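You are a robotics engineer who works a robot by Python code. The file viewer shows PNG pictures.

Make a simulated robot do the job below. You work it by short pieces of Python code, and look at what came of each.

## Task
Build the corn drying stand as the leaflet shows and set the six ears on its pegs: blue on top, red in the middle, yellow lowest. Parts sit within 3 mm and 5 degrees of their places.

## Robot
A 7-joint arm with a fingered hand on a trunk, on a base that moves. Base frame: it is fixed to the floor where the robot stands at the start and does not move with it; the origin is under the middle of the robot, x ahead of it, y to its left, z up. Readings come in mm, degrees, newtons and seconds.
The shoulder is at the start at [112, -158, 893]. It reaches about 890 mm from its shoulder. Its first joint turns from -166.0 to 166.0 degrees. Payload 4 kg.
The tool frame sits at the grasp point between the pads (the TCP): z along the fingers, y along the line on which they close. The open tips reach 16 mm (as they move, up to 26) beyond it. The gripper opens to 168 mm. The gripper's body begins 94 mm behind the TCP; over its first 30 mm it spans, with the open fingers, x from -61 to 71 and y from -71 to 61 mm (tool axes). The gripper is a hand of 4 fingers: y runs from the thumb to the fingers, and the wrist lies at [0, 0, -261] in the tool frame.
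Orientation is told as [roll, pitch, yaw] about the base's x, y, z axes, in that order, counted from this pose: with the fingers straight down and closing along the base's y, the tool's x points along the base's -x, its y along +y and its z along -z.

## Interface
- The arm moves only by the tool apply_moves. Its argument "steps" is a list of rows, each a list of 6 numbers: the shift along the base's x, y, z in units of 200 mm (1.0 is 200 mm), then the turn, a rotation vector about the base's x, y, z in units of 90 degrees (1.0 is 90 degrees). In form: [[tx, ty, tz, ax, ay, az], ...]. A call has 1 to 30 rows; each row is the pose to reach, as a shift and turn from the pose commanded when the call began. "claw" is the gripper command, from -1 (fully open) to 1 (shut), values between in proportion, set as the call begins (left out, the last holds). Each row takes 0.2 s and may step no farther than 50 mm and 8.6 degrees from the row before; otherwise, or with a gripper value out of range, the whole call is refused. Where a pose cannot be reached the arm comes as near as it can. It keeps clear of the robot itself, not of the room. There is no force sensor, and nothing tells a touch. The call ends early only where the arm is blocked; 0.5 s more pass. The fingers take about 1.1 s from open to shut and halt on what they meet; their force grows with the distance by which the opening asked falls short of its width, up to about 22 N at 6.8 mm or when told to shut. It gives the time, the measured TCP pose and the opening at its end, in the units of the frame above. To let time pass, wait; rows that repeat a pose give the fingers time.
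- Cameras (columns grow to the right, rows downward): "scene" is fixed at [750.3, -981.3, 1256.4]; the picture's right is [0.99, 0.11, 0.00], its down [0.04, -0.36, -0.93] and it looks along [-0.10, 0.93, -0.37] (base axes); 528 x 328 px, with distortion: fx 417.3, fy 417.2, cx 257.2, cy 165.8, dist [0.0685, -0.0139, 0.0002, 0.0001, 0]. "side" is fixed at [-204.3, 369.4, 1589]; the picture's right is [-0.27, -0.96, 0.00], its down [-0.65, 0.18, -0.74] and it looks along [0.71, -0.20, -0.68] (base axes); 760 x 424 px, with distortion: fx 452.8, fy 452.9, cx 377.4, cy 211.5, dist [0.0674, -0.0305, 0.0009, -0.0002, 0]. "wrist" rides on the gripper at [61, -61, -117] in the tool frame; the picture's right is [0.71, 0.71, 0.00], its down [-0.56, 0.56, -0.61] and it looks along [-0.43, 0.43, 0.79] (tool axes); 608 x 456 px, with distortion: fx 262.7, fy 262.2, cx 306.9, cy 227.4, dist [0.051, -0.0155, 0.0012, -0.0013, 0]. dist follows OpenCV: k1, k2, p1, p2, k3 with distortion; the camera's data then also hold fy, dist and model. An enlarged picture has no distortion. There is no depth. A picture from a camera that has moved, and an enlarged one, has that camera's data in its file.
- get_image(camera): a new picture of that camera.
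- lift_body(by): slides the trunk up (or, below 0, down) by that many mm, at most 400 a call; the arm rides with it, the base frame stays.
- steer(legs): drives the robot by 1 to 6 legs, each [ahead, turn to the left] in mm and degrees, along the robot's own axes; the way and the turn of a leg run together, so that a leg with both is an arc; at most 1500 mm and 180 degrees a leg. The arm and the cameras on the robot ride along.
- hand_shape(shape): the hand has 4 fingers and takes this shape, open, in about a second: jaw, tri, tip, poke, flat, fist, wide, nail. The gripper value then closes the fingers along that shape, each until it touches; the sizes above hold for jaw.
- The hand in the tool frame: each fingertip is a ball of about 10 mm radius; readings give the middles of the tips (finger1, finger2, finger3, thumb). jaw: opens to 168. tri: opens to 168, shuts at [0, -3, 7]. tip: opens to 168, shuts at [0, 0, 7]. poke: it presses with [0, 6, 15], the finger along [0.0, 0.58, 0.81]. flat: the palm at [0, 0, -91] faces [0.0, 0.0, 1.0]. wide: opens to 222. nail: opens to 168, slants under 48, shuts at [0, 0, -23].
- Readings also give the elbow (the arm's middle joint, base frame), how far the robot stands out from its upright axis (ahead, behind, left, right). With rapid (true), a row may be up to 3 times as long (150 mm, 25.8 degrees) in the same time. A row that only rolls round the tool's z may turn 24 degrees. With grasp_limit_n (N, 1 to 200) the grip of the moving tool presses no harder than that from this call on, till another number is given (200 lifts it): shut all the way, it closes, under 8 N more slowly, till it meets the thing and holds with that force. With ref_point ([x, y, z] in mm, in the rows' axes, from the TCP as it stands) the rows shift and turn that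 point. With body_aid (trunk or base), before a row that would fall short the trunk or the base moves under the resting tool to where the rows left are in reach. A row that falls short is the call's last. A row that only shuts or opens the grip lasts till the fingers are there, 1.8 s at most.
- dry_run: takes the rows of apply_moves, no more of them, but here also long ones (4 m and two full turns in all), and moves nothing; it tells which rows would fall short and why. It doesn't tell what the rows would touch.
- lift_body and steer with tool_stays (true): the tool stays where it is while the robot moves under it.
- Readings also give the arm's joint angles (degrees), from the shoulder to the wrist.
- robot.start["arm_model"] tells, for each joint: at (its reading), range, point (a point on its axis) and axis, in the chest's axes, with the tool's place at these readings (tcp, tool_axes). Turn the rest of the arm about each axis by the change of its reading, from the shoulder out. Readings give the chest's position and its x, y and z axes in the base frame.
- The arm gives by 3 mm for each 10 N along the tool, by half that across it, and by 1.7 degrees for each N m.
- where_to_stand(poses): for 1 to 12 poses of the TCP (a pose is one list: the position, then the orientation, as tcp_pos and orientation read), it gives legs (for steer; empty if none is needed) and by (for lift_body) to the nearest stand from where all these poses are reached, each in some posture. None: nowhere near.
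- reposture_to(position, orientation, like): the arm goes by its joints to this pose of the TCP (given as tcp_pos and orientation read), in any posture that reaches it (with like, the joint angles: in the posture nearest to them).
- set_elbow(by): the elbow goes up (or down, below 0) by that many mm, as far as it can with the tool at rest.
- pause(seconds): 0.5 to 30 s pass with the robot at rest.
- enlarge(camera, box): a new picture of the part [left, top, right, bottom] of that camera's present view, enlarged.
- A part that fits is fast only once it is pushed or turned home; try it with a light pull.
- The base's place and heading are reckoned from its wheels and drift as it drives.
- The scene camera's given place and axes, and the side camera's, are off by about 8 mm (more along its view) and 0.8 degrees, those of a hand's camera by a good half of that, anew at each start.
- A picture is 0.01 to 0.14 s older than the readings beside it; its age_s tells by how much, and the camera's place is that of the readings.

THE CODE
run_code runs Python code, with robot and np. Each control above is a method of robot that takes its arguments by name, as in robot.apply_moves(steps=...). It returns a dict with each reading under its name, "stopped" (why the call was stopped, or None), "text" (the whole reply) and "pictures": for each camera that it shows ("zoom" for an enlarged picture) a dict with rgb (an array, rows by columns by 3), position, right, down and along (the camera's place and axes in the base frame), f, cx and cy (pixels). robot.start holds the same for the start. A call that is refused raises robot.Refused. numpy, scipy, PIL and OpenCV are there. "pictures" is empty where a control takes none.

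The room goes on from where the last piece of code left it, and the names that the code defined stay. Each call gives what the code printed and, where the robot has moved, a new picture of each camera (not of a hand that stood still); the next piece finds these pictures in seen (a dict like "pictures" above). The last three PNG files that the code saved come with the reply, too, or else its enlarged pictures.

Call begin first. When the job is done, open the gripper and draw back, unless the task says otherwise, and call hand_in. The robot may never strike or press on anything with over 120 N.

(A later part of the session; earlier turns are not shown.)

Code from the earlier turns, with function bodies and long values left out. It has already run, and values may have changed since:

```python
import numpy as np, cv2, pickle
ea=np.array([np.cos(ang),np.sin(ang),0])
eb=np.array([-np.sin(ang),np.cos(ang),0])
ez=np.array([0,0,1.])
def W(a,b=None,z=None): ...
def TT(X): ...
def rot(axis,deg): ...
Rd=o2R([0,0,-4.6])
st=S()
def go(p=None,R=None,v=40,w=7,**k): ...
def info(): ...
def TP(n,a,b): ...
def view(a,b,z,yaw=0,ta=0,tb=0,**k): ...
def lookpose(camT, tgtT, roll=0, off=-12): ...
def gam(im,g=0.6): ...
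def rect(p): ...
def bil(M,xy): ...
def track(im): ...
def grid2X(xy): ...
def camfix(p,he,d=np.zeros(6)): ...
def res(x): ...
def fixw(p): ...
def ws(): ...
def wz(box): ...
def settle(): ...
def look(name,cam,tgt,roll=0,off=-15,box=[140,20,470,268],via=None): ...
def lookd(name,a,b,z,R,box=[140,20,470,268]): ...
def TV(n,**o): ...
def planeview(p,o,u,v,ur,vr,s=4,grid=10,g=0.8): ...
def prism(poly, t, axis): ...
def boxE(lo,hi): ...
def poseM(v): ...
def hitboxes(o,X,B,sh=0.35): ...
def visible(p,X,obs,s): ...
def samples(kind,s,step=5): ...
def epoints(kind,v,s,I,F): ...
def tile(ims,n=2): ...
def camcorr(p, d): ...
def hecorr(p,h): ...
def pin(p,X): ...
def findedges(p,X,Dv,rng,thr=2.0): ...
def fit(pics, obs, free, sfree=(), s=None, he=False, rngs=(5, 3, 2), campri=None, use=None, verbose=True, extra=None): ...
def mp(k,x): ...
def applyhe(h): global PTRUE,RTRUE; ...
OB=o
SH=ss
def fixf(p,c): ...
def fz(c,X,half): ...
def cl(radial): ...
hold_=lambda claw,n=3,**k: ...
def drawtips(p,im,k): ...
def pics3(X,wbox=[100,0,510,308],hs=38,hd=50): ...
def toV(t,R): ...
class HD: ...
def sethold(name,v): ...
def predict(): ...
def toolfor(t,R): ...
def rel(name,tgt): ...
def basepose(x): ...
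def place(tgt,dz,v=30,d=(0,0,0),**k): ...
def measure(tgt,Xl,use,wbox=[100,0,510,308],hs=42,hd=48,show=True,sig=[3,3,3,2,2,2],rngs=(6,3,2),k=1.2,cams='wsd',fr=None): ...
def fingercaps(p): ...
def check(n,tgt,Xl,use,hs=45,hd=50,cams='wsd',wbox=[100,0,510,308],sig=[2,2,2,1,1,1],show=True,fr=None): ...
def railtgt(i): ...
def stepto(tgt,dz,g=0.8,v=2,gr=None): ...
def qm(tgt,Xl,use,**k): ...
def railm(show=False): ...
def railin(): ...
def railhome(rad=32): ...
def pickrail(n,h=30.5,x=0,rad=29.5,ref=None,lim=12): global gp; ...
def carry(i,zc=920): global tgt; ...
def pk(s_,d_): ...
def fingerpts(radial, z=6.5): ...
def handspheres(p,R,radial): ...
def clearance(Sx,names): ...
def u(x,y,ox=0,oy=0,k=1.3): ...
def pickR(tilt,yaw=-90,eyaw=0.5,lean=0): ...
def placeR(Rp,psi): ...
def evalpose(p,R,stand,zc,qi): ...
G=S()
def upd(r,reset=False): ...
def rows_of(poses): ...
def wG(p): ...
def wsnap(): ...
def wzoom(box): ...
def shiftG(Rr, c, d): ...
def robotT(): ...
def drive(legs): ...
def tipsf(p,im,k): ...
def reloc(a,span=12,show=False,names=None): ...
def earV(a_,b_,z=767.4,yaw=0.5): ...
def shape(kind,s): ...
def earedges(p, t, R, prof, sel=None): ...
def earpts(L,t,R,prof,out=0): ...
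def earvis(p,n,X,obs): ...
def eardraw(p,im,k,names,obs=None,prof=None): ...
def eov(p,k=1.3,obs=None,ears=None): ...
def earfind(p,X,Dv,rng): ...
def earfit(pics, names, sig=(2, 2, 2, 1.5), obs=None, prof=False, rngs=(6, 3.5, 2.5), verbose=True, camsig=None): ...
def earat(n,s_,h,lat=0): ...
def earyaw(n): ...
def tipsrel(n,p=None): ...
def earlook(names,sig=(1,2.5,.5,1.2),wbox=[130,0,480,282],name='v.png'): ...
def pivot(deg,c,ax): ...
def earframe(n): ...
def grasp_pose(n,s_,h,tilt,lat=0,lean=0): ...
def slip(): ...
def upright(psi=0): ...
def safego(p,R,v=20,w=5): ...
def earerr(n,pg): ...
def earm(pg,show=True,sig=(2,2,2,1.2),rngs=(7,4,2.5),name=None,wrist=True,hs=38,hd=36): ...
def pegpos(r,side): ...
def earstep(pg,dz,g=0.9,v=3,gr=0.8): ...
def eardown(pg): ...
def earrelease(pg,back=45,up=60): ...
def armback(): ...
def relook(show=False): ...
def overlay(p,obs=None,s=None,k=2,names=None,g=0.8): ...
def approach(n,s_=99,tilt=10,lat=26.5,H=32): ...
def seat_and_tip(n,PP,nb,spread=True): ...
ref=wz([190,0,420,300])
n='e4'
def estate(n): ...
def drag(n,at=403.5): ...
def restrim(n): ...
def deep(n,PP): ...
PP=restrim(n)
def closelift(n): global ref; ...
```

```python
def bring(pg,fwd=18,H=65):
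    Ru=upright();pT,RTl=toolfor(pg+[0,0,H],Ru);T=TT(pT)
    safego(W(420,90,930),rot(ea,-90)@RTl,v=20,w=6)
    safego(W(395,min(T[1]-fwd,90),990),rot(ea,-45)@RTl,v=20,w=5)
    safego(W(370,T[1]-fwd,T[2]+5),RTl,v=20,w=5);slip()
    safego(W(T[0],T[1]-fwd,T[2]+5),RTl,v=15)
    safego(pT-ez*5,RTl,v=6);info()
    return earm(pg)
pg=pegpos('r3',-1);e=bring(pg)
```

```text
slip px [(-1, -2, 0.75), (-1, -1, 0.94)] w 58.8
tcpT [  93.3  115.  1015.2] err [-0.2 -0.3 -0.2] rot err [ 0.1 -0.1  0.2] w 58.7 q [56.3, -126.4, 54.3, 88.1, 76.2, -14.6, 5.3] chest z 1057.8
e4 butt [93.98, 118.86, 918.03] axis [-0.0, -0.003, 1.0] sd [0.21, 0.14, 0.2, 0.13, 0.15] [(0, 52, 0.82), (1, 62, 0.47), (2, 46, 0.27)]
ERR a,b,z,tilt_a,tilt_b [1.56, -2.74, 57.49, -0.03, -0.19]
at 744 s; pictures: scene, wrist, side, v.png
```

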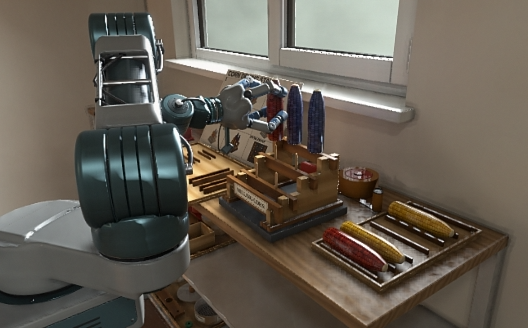

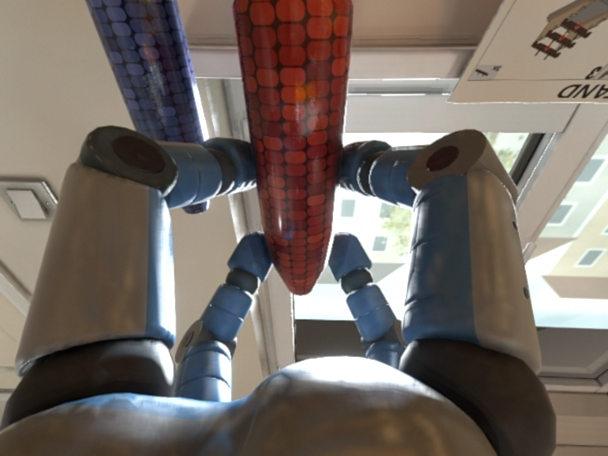

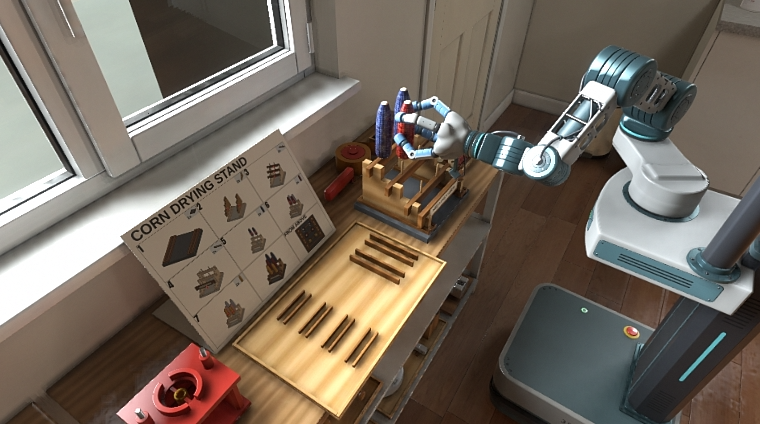

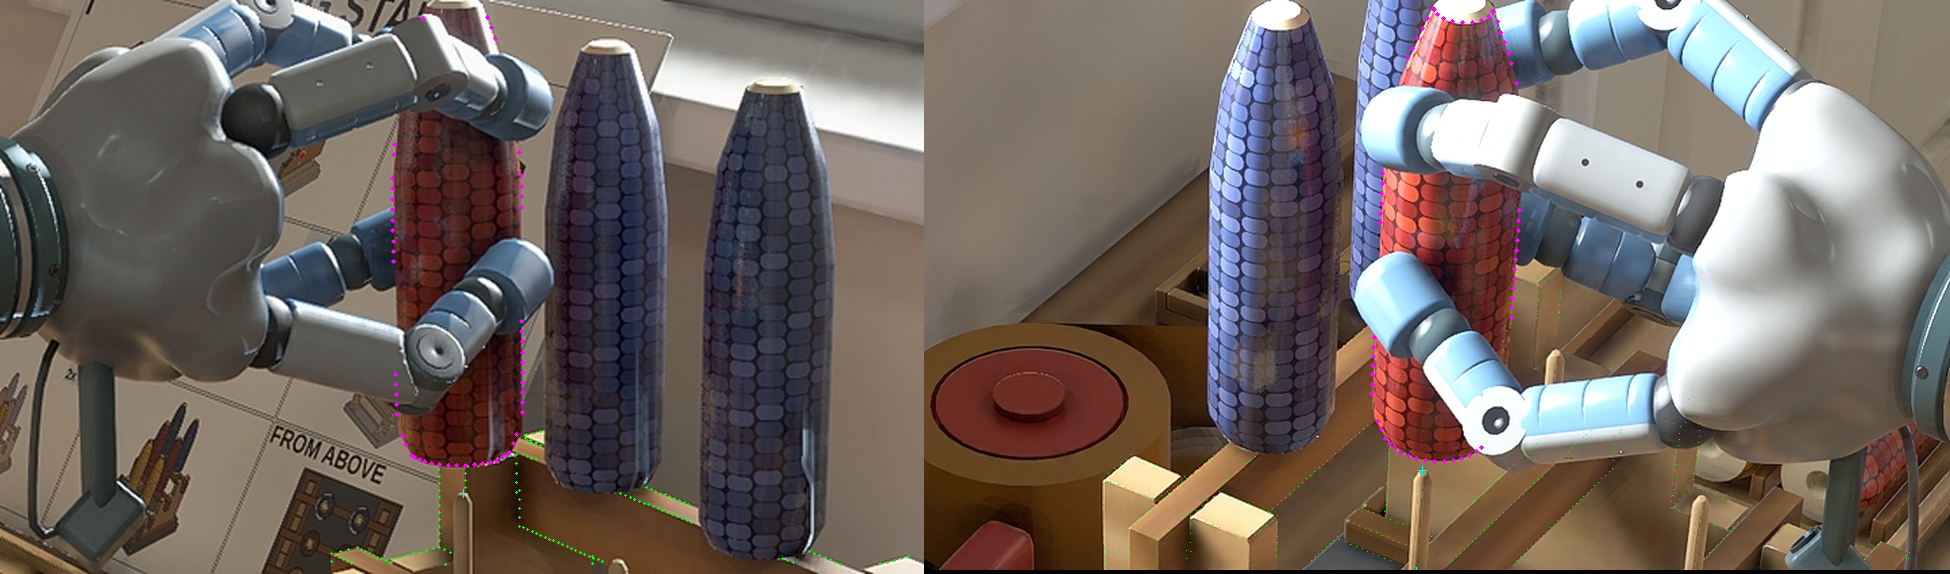

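```python
def enter(pg):
    earstep(pg,47,v=4);e=earm(pg,show=False)
    if np.hypot(e[0],e[1])>1.3: earstep(pg,45,g=0.7,v=2);e=earm(pg,show=False)
    assert np.hypot(e[0],e[1])<1.8,e
    earstep(pg,36,g=0.6,v=2);e=earm(pg);info();return e
e=enter(pg)
```

```text
e4 butt [92.04, 120.51, 907.52] axis [-0.005, 0.001, 1.0] sd [0.19, 0.14, 0.18, 0.12, 0.14] [(0, 49, 0.87), (1, 56, 0.34), (2, 39, 0.83)]
ERR a,b,z,tilt_a,tilt_b [-0.38, -1.09, 46.97, -0.28, 0.06]
e4 butt [92.89, 121.73, 897.07] axis [-0.005, 0.001, 1.0] sd [0.2, 0.14, 0.18, 0.11, 0.14] [(0, 50, 1.05), (1, 60, 0.26), (2, 39, 0.76)]
ERR a,b,z,tilt_a,tilt_b [0.46, 0.14, 36.53, -0.26, 0.08]
tcpT [ 91.7 118.  994.2] err [-0.9 -0.6  0.2] rot err [-0.2 -0.2  0. ] w 58.7 q [56.3, -126.1, 57.8, 86.0, 76.0, -15.0, 6.9] chest z 1057.8
at 749 s; pictures: scene, wrist, side, v.png
```

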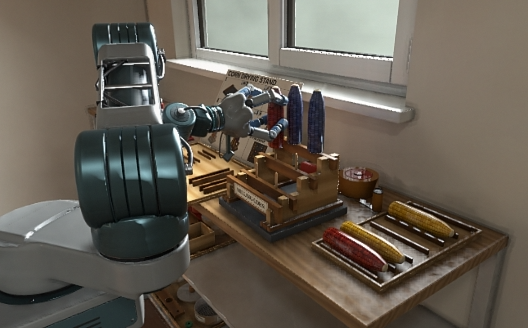

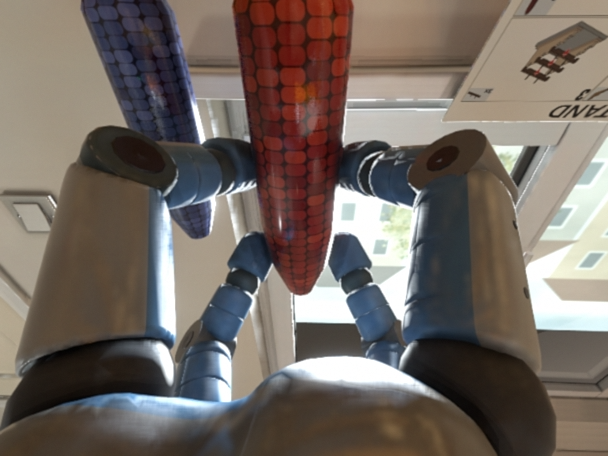

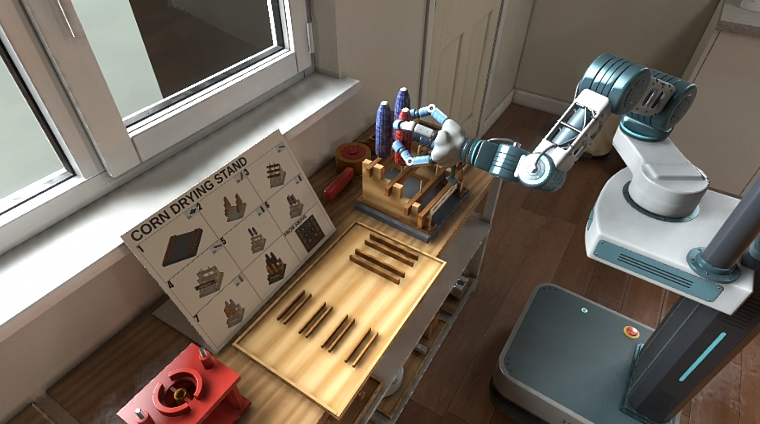

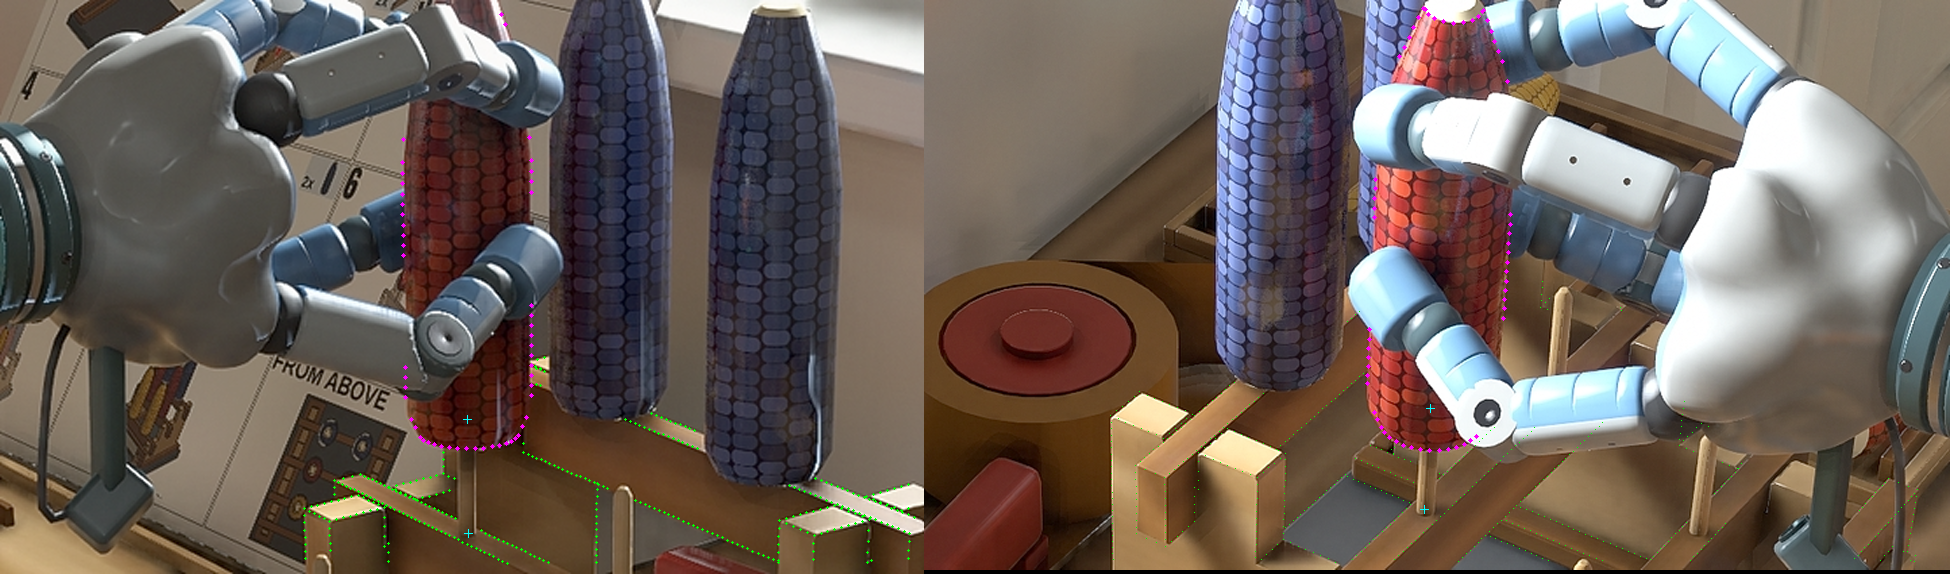

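```python
e=eardown(pg)
```

```text
e4 butt [91.55, 121.42, 883.76] axis [0.009, -0.004, 1.0] sd [0.18, 0.13, 0.19, 0.12, 0.14] [(0, 50, 0.58), (1, 65, 0.51), (2, 44, 0.48)]
ERR a,b,z,tilt_a,tilt_b [-0.87, -0.18, 23.21, 0.49, -0.23]
e4 butt [91.91, 121.28, 870.76] axis [0.001, 0.001, 1.0] sd [0.18, 0.12, 0.2, 0.11, 0.13] [(0, 51, 0.53), (1, 63, 0.53), (2, 49, 0.61)]
ERR a,b,z,tilt_a,tilt_b [-0.52, -0.32, 10.21, 0.05, 0.06]
e4 butt [92.85, 121.33, 862.77] axis [0.0, 0.009, 1.0] sd [0.18, 0.13, 0.18, 0.12, 0.14] [(0, 56, 0.75), (1, 66, 0.5), (2, 49, 1.01)]
ERR a,b,z,tilt_a,tilt_b [0.42, -0.27, 2.23, 0.01, 0.51]
e4 butt [93.06, 122.02, 860.66] axis [-0.0, -0.003, 1.0] sd [0.19, 0.13, 0.21, 0.12, 0.13] [(0, 51, 0.75), (1, 64, 0.48), (2, 50, 0.47)]
ERR a,b,z,tilt_a,tilt_b [0.63, 0.42, 0.12, -0.0, -0.19]
tcpT [ 92.6 118.7 957.4] err [-0.2  0.1 -0.2] rot err [0.2 0.2 0. ] w 60.2 q [55.2, -125.3, 64.5, 83.8, 77.9, -16.1, 11.8] chest z 1057.8
slip px [(-1, -2, 0.86), (-1, -1, 0.81)] w 60.2
at 759 s; pictures: scene, wrist, side, v.png
```

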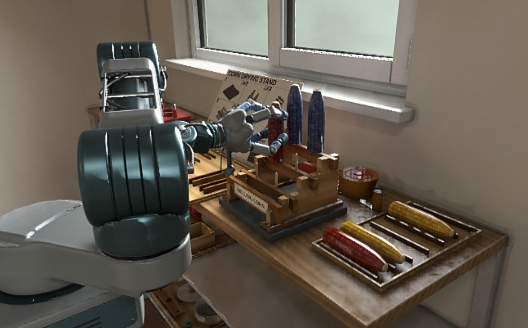

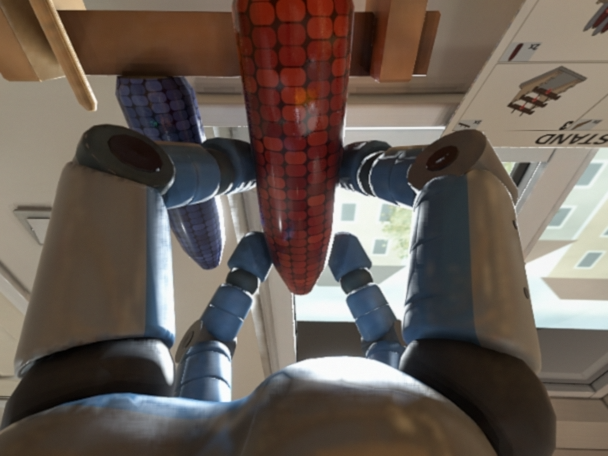

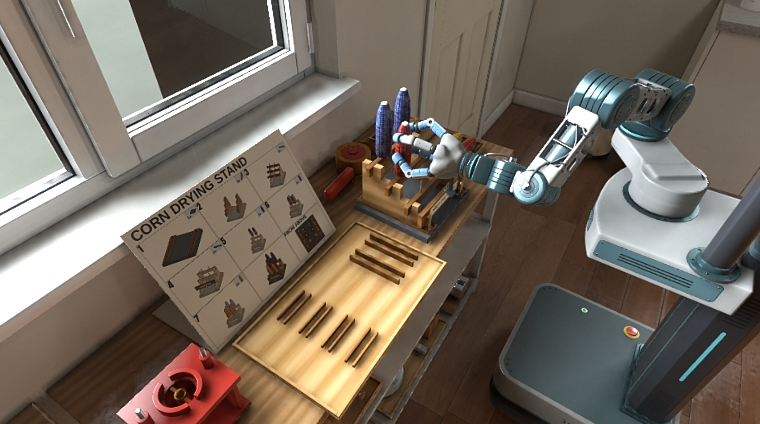

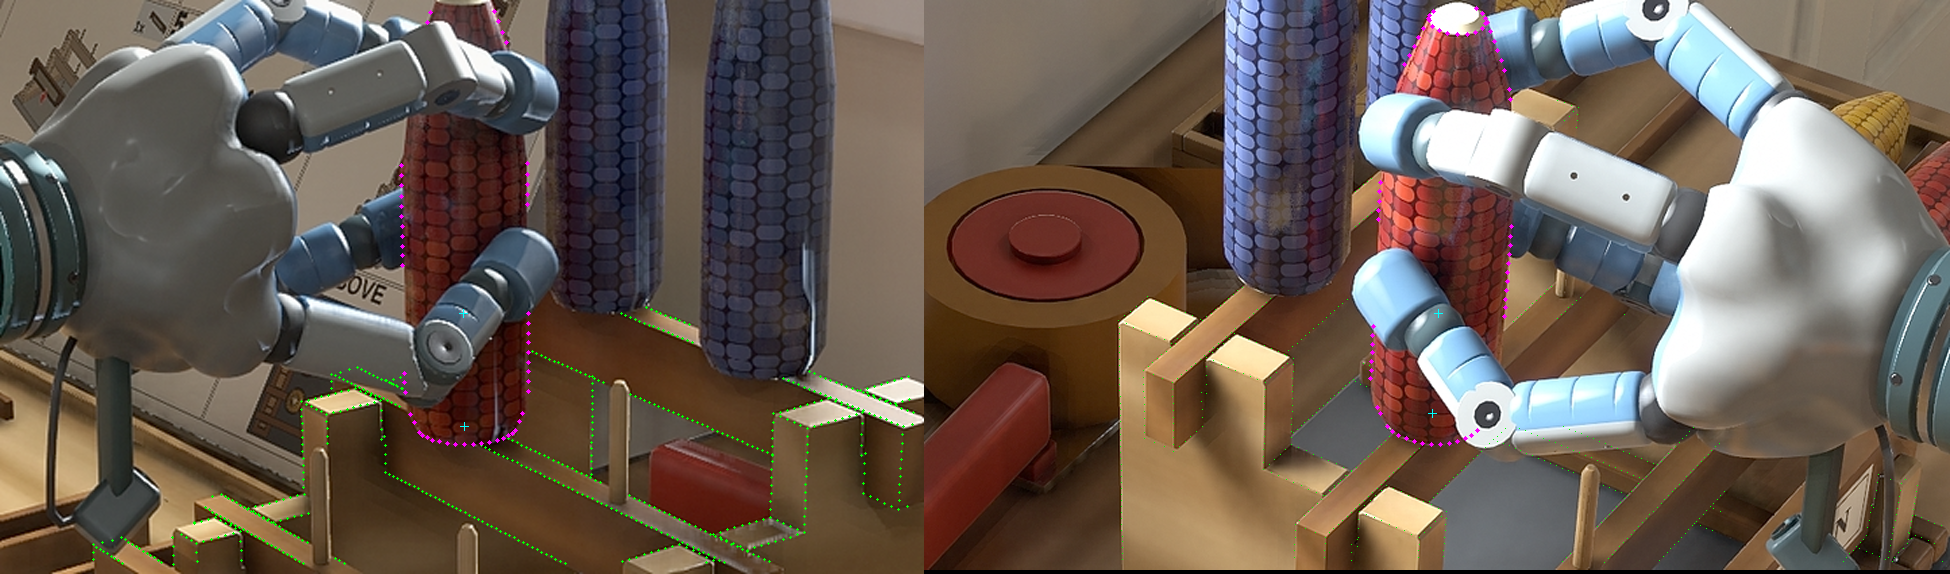

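```python
e=earrelease(pg);info()
```

```text
e4 butt [93.35, 122.43, 860.13] axis [-0.002, -0.0, 1.0] sd [0.16, 0.1, 0.16, 0.15, 0.11] [(0, 106, 0.84), (1, 104, 0.39)]
ERR a,b,z,tilt_a,tilt_b [0.93, 0.83, -0.42, -0.14, -0.01]
tcpT [  92.5   57.7 1025.5] err [-0.3 -1.  -0.1] rot err [0.2 0.1 0.1] w 85.4 q [58.5, -136.4, 51.7, 93.9, 81.9, -9.2, 10.3] chest z 1061.3
at 767 s; pictures: scene, wrist, side, v.png
```

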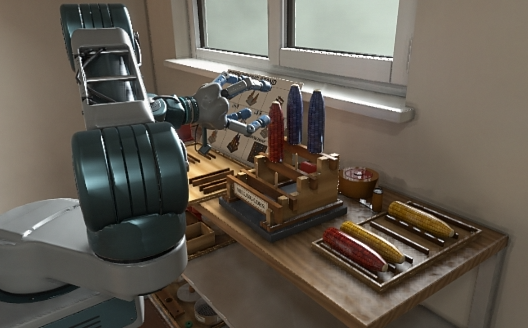

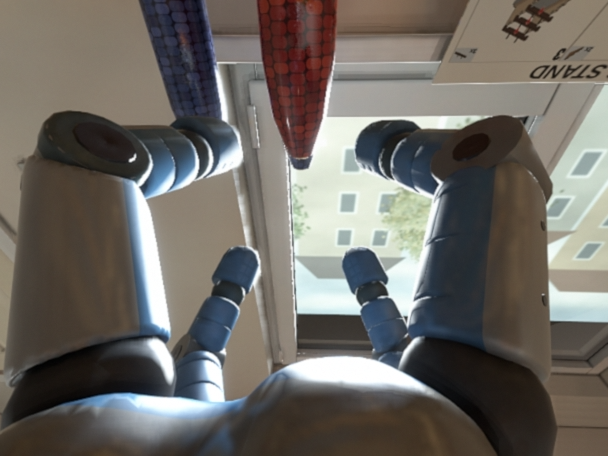

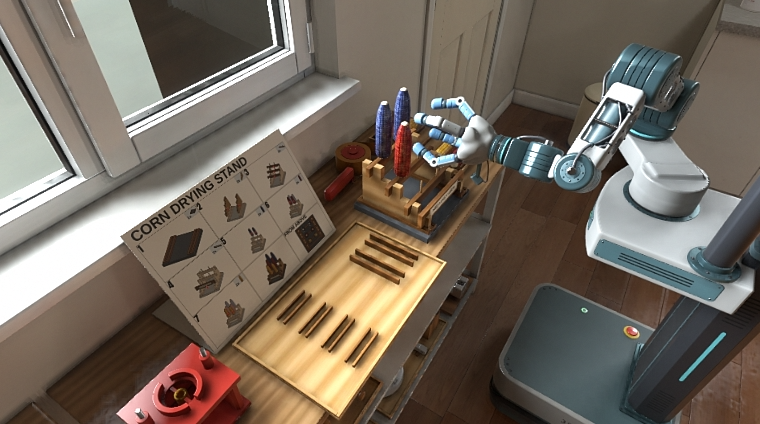

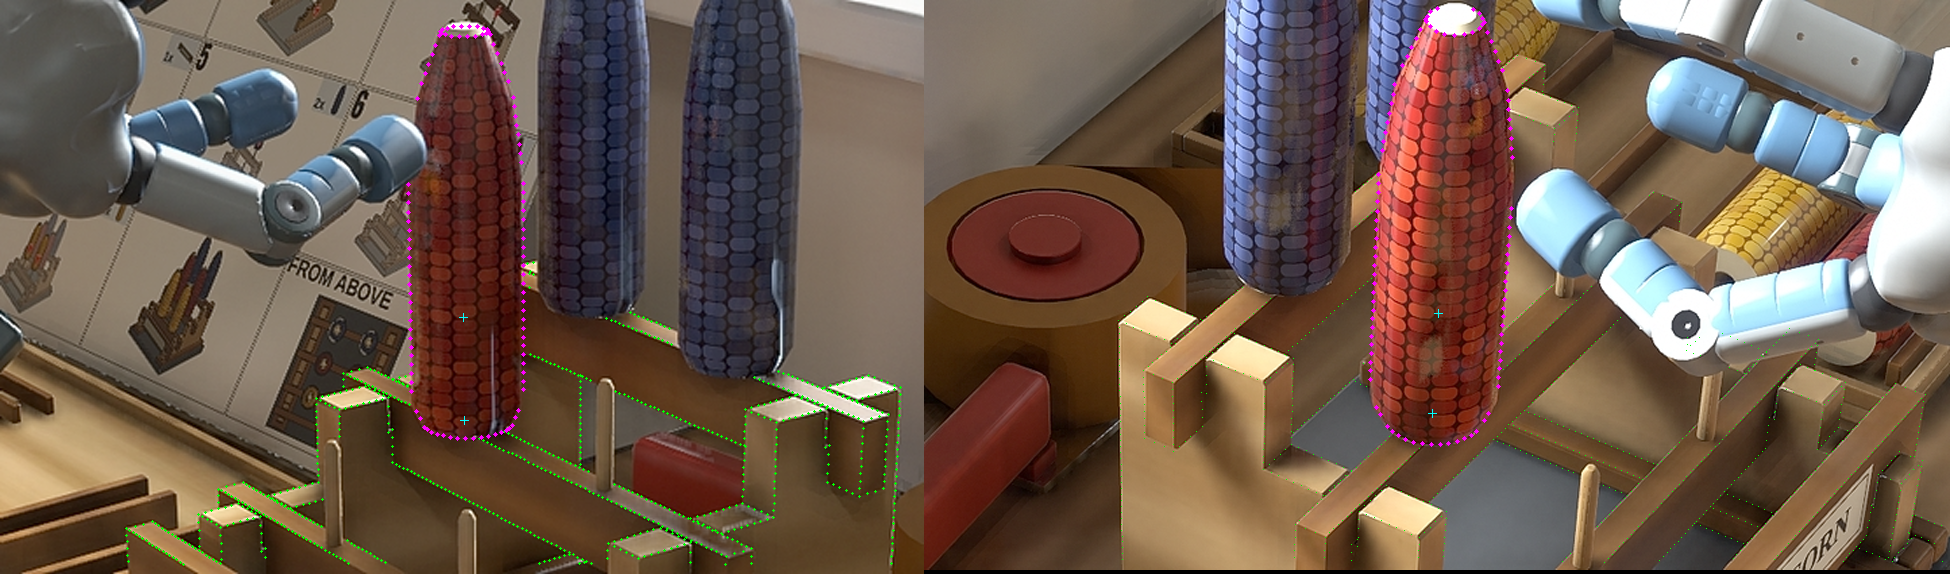

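```python
def armback():
    T=TT(st.cp)
    safego(W(370,T[1],T[2]+3),st.cR,v=30)
    safego(W(395,max(T[1],60),1000),rot(ea,45)@Rd,v=25,w=6)
    safego(W(410,70,990),Rd,v=25,w=6)
armback()
n='e1';print(TT(poseM(OB['e1'][1])[0]),TT(poseM(OB['e2'][1])[0]))
Rg=pickR(0,eyaw=0.4);hold_(cl(32*2**.5),n=2)
safego(W(435,75,930),Rg,v=30,w=7)
safego(W(420,75,850),Rg,v=20);go(W(420,75,812),v=10);settle();info()
PP=earlook(['e1','e2'],sig=(2,2.5,.5,1.5));print(tipsrel('e1',PP[0]),tipsrel('e2',PP[0]))
```

```text
[335.9  83.2 766.5] [335.5 130.  766.5]
tcpT [418.6  76.4 812. ] err [-1.4  1.4  0. ] rot err [ 0.  -0.1 -0. ] w 70.4 q [54.9, -58.5, 38.3, 95.4, 0.0, 46.3, 48.3] chest z 1061.2
e1 butt [334.04, 82.81, 765.24] axis [1.0, 0.002, 0.009] sd [0.27, 0.32, 0.28, 0.12, 0.15] [(0, 87, 0.59), (1, 73, 0.27)]
e2 butt [335.65, 129.39, 765.91] axis [1.0, 0.006, 0.008] sd [0.28, 0.36, 0.28, 0.17, 0.16] [(0, 50, 0.84), (1, 50, 0.46)]
[[ 52.8  24.4  39.6]
 [115.8  23.8  39.3]
 [116.  -39.   38.3]
 [ 53.3 -40.1  39.4]] [[ 51.  -22.4  39. ]
 [113.9 -23.2  38.8]
 [113.8 -86.1  37.8]
 [ 51.1 -86.9  38.9]]
at 786 s; pictures: scene, wrist, side, v.png
```

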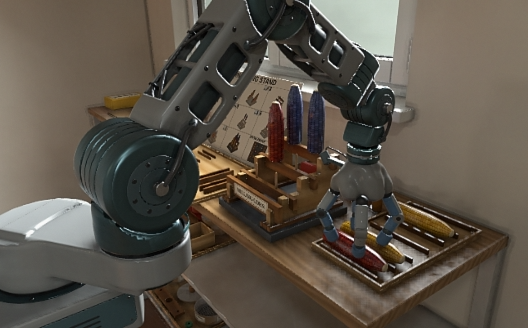

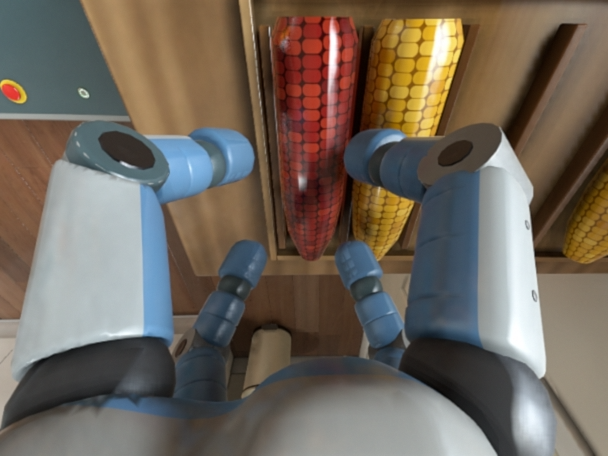

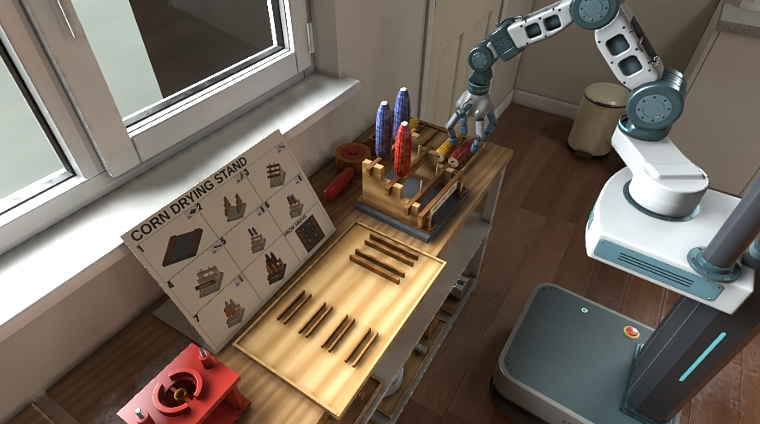

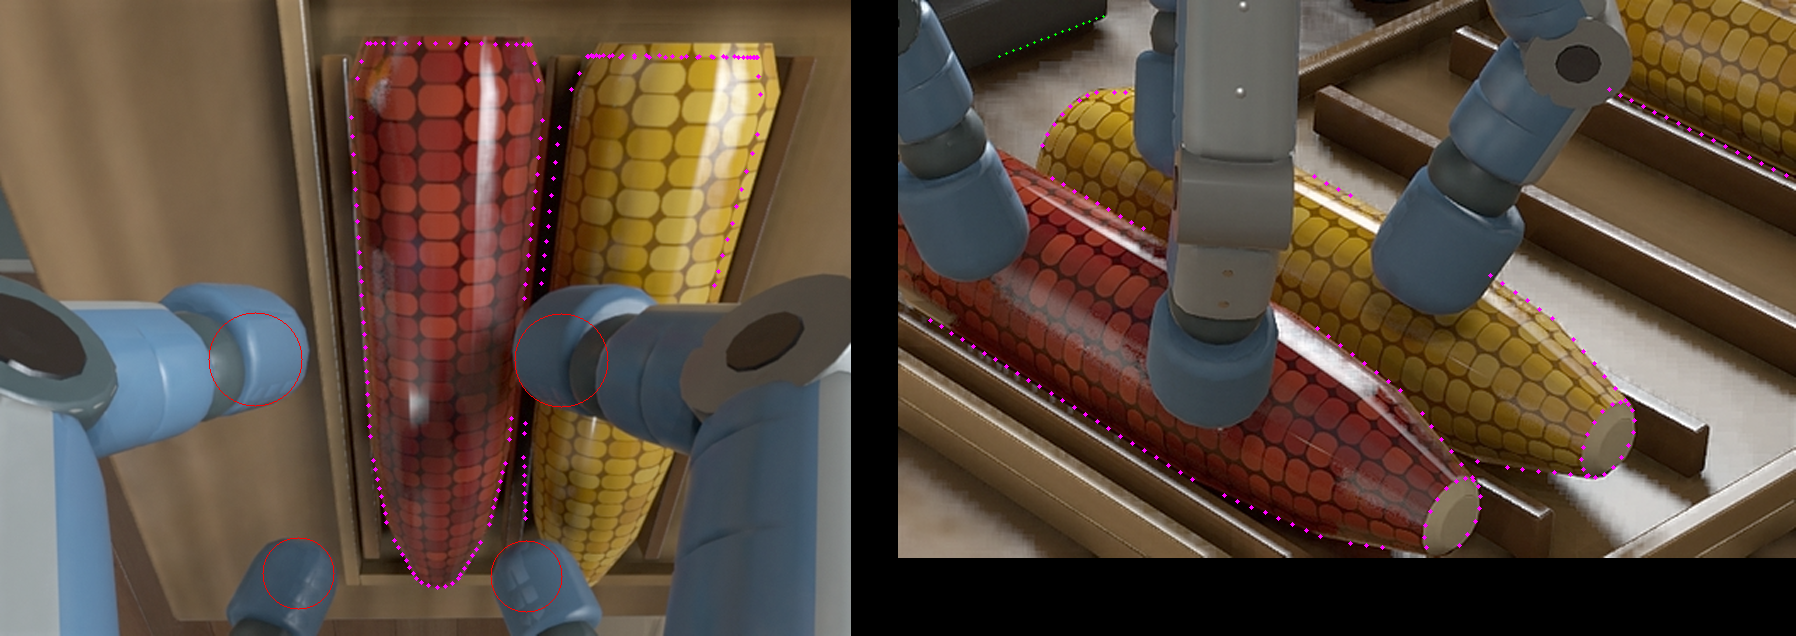

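```python
p0=st.cp.copy()-ez*16.5-ea*9+eb*1.0
go(p0,v=4);settle()
go(p0+eb*9,v=2);settle();go(p0+eb*2,v=3);go(st.cp+ez*12,v=6)
OB['e2'][1]=earV(335,137,766,0.3)
Rg=pickR(10,eyaw=0.3);go(earat(n,99,36),Rg,v=6,w=3,claw=cl(27.5*2**.5));settle()
PP=earlook(['e1','e2'],sig=(1.5,2.5,.5,2));print(tipsrel('e1',PP[0]),tipsrel('e2',PP[0]));info()
```

```text
e1 butt [333.91, 82.53, 765.52] axis [1.0, 0.012, 0.004] sd [0.29, 0.31, 0.26, 0.11, 0.14] [(0, 67, 0.71), (1, 64, 0.27)]
e2 butt [334.99, 138.35, 765.9] axis [1.0, -0.02, -0.0] sd [0.34, 0.35, 0.31, 0.17, 0.23] [(0, 39, 0.49), (1, 40, 0.39)]
[[ 71.   25.6  33.9]
 [124.7  25.3  25.1]
 [123.2 -29.4  24.3]
 [ 70.1 -28.5  33.8]] [[ 70.  -28.   33.8]
 [123.8 -26.5  25.2]
 [124.  -81.2  24.4]
 [ 70.9 -82.1  33.7]]
tcpT [432.5  82.9 801.1] err [-0.5 -0.2 -0.1] rot err [0. 0. 0.] w 57.9 q [56.3, -49.8, 42.7, 91.1, -14.4, 46.5, 48.8] chest z 1061.2
at 795 s; pictures: scene, wrist, side, v.png
```

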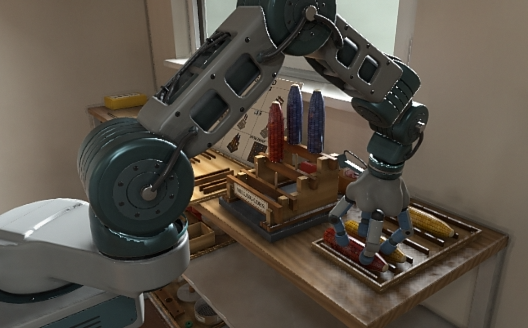

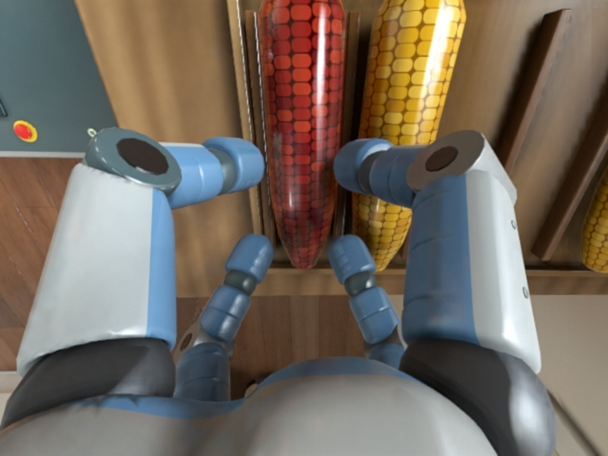

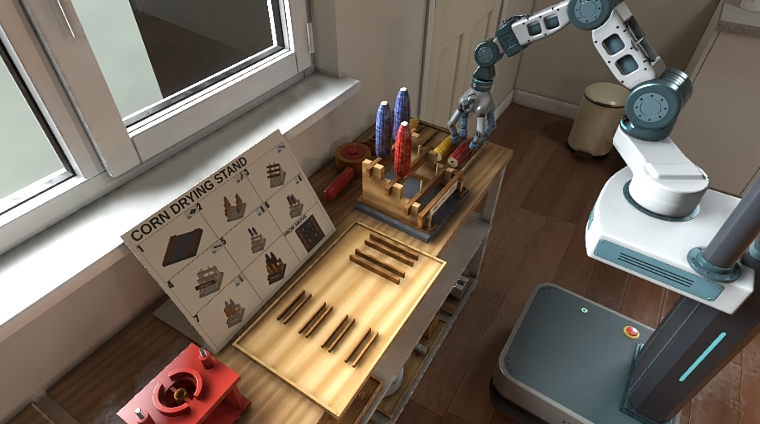

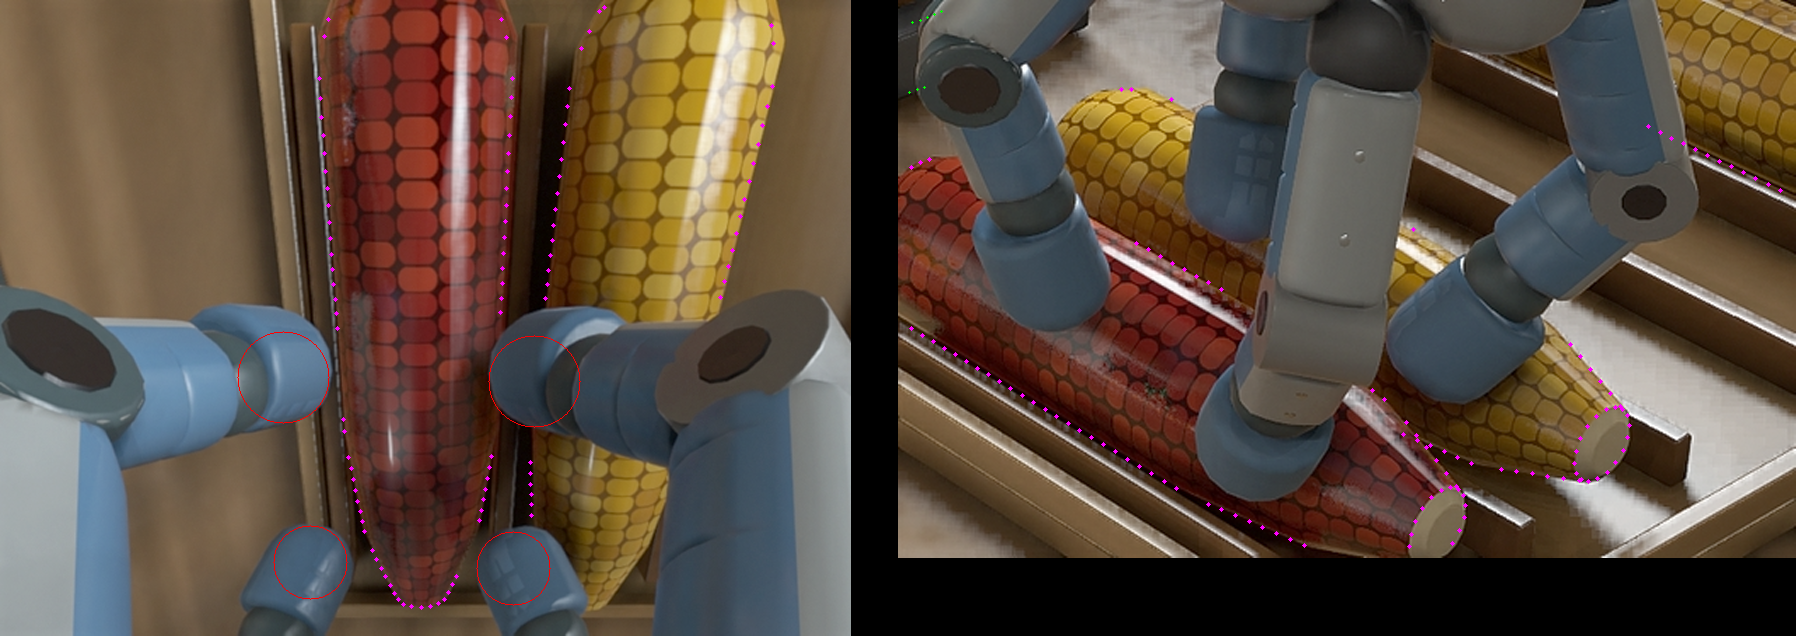

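```python
PP[0]['tp']=PP[0]['tp']+eb*1.2
tr=seat_and_tip(n,PP,['e2'],spread=False);info();r=estate(n)
```

```text
lag [ 0.4 -0.7  1.5]
[[ 72.2  26.4  15.2]
 [125.   26.3   5.5]
 [124.5 -28.4   6. ]
 [ 71.3 -27.7  15.1]]
lag [-0.2  0.1  1.1]
[[ 74.5  24.7  14.8]
 [122.2  24.2   5.8]
 [121.1 -23.5   5.9]
 [ 74.9 -23.   15.3]]
e1 butt [329.26, 84.99, 764.46] axis [0.992, -0.013, 0.128] sd [0.49, 0.51, 0.45, 0.17, 0.15] [(0, 36, 1.01), (1, 75, 0.42)]
[[ 75.3  24.6  15.4]
 [123.4  25.6   6. ]
 [123.2 -22.3   6.7]
 [ 77.  -22.7  16.3]] 52.2
tcpT [426.9  83.8 794.4] err [-0.2  0.2  1. ] rot err [0.1 0.5 0. ] w 52.2 q [54.8, -55.2, 41.5, 93.2, -3.6, 45.1, 47.7] chest z 1057.2
state (array([329.3,  85. , 764.5]), np.float64(7.3810475028296505), np.float64(-0.7424700828604763))
at 803 s; pictures: scene, wrist, side, v.png
```

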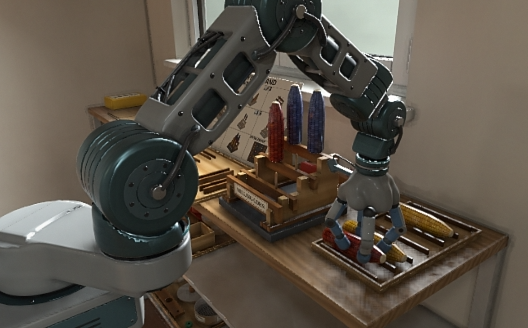

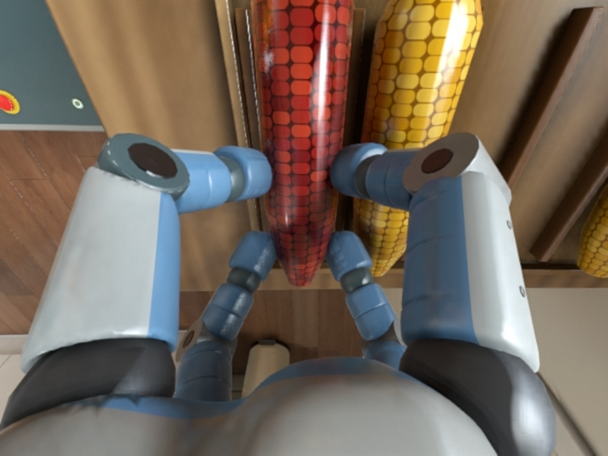

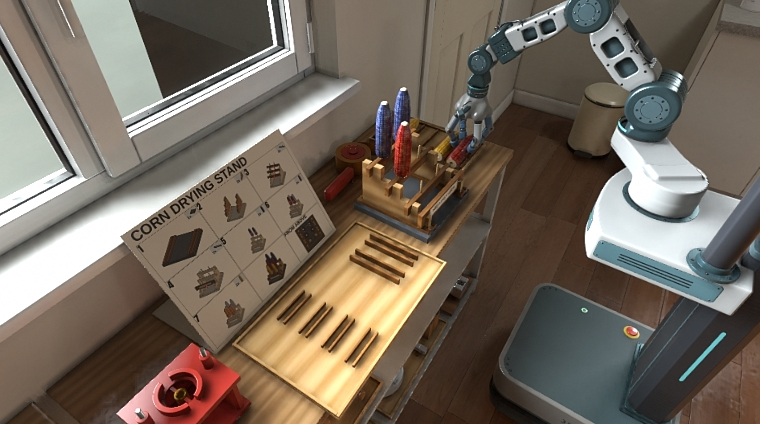

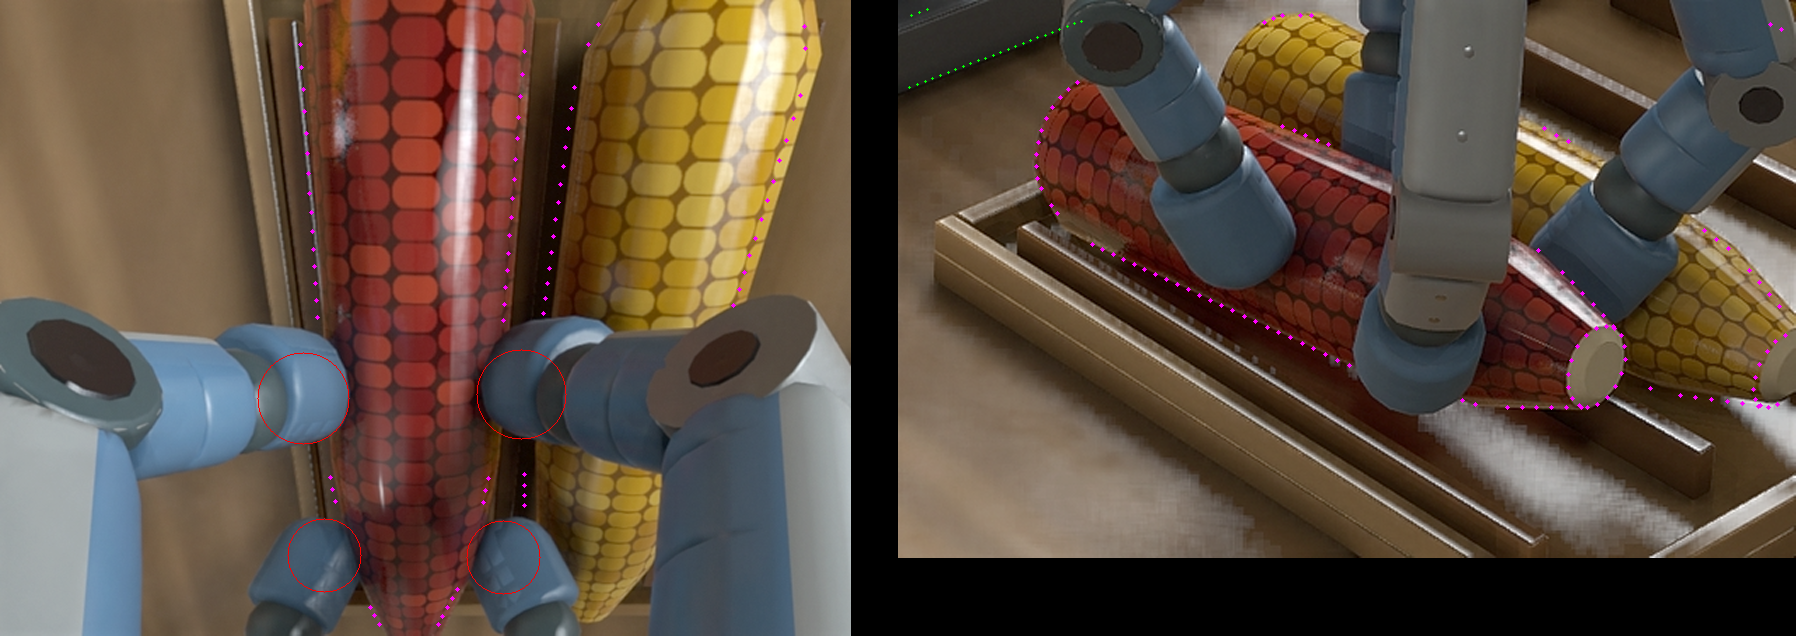

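```python
t_,F=earframe(n);go(*pivot(-0.7,t_+F@[10,0,-21],F[:,1]),v=2,w=1);go(st.cp-eb*1.2,v=2);predict()
r=drag(n)
```

```text
e1 butt [361.57, 84.53, 765.49] axis [0.991, 0.005, 0.133] sd [0.39, 0.44, 0.38, 0.14, 0.16] [(0, 44, 0.53), (1, 75, 0.87)]
state (array([361.6,  84.5, 765.5]), np.float64(7.618439593901745), np.float64(0.3020765246832941))
e1 butt [403.52, 84.76, 764.57] axis [0.992, 0.005, 0.13] sd [0.35, 0.42, 0.37, 0.12, 0.14] [(0, 44, 0.38), (1, 75, 0.7)]
state (array([403.5,  84.8, 764.6]), np.float64(7.45649612823493), np.float64(0.2742223386111802))
[[ 75.6  23.2  14.8]
 [122.2  22.9   7.3]
 [122.5 -23.5   7.6]
 [ 77.3 -25.1  14.4]]
tcpT [501.9  83.3 793.9] err [-0.  -1.5 -0.5] rot err [-0.2  0.7 -0.1] w 51.0 q [57.1, -48.6, 43.4, 89.2, -2.8, 47.7, 37.3] chest z 1057.2
at 812 s; pictures: scene, wrist, side, v.png
```

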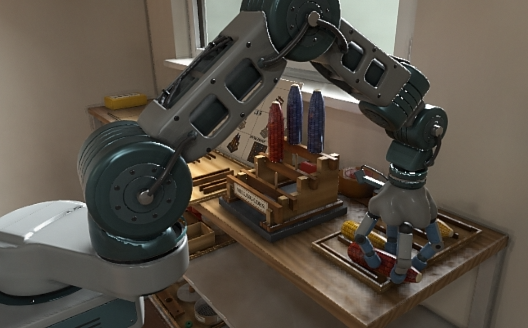

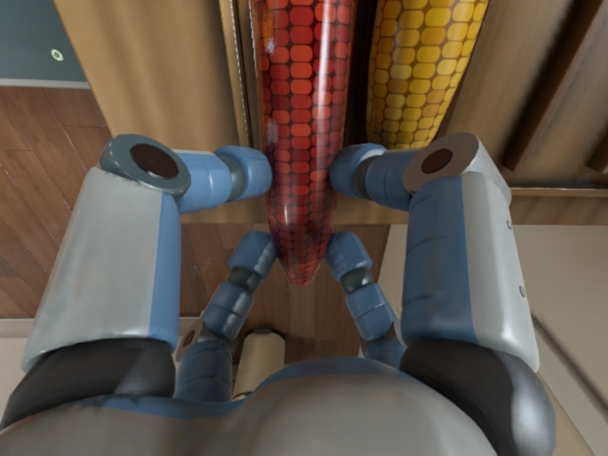

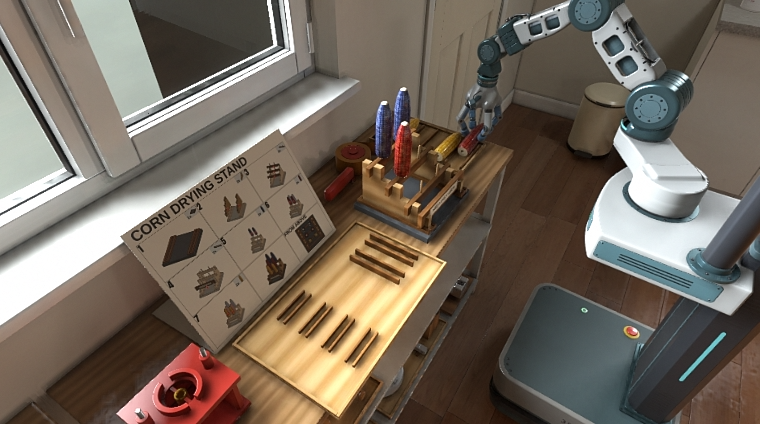

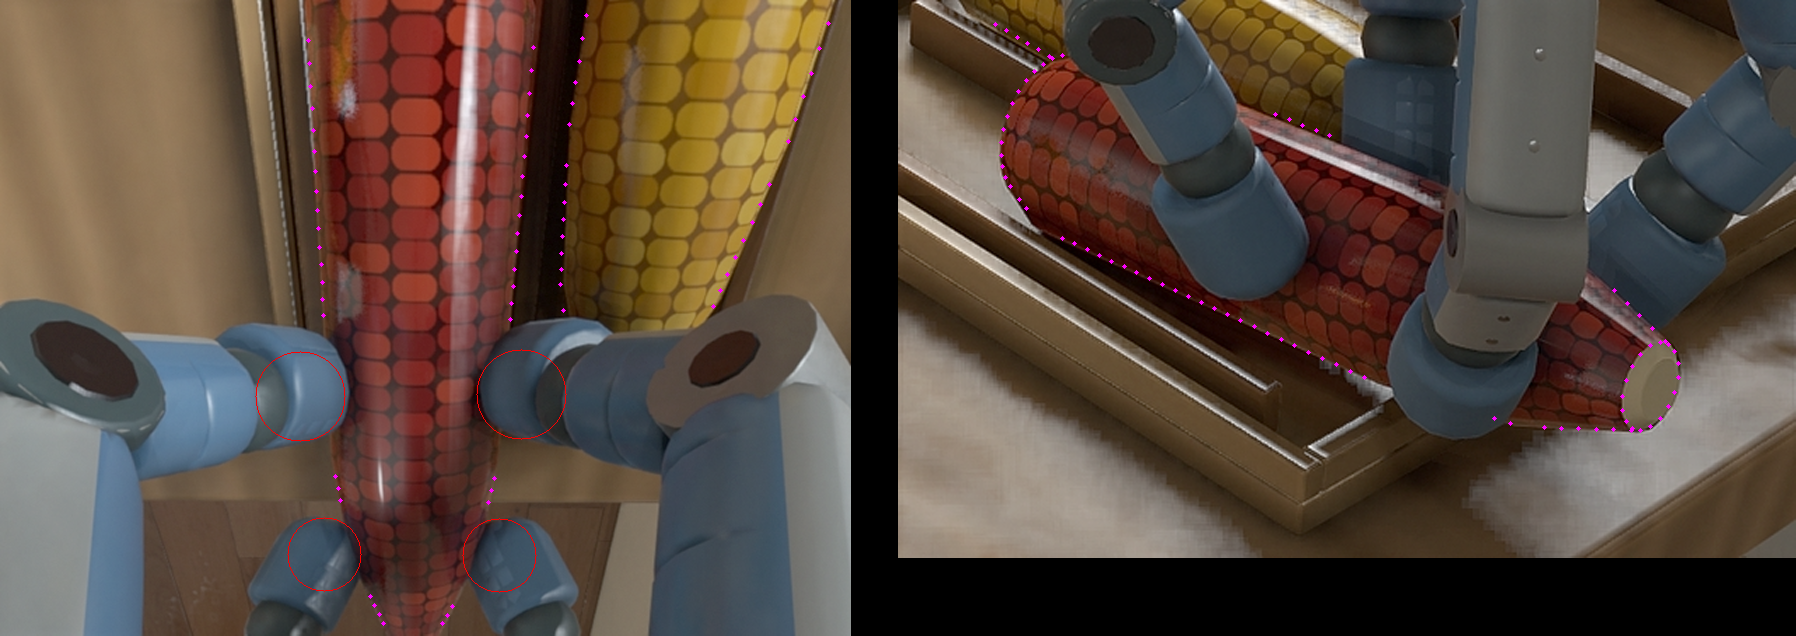

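```python
PP=restrim(n);assert 4.6<estate(n)[1]<6.3
tr=deep(n,PP)
```

```text
state (array([403.5,  84.8, 764.6]), np.float64(7.45649612823493), np.float64(0.2742223386111802))
e1 butt [403.94, 85.05, 764.23] axis [0.996, 0.005, 0.09] sd [0.33, 0.4, 0.35, 0.1, 0.16] [(0, 68, 0.76), (1, 73, 0.51)]
[[ 68.8  30.7  15.3]
 [130.7  31.9   5.4]
 [131.9 -30.7   6.9]
 [ 68.9 -33.1  15.3]]
state (array([403.9,  85.1, 764.2]), np.float64(5.151994760803329), np.float64(0.26477662407690195))
state (array([403.9,  85.1, 764.2]), np.float64(5.151994760803329), np.float64(0.26477662407690195))
e1 butt [404.72, 83.99, 764.73] axis [0.996, 0.007, 0.092] sd [0.3, 0.37, 0.33, 0.11, 0.17] [(0, 55, 0.54), (1, 66, 0.52)]
[[ 61.5  32.   -1.3]
 [124.2  33.   -1.8]
 [124.  -29.6  -0.4]
 [ 60.5 -30.7   0.9]]
tcpT [497.  85. 781.] err [-0.9 -0.3  0.3] rot err [-0.   0.1  0.2] w 71.2 q [55.2, -51.4, 44.3, 91.3, 4.9, 44.1, 37.4] chest z 1057.2
at 818 s; pictures: scene, wrist, side, v.png
```

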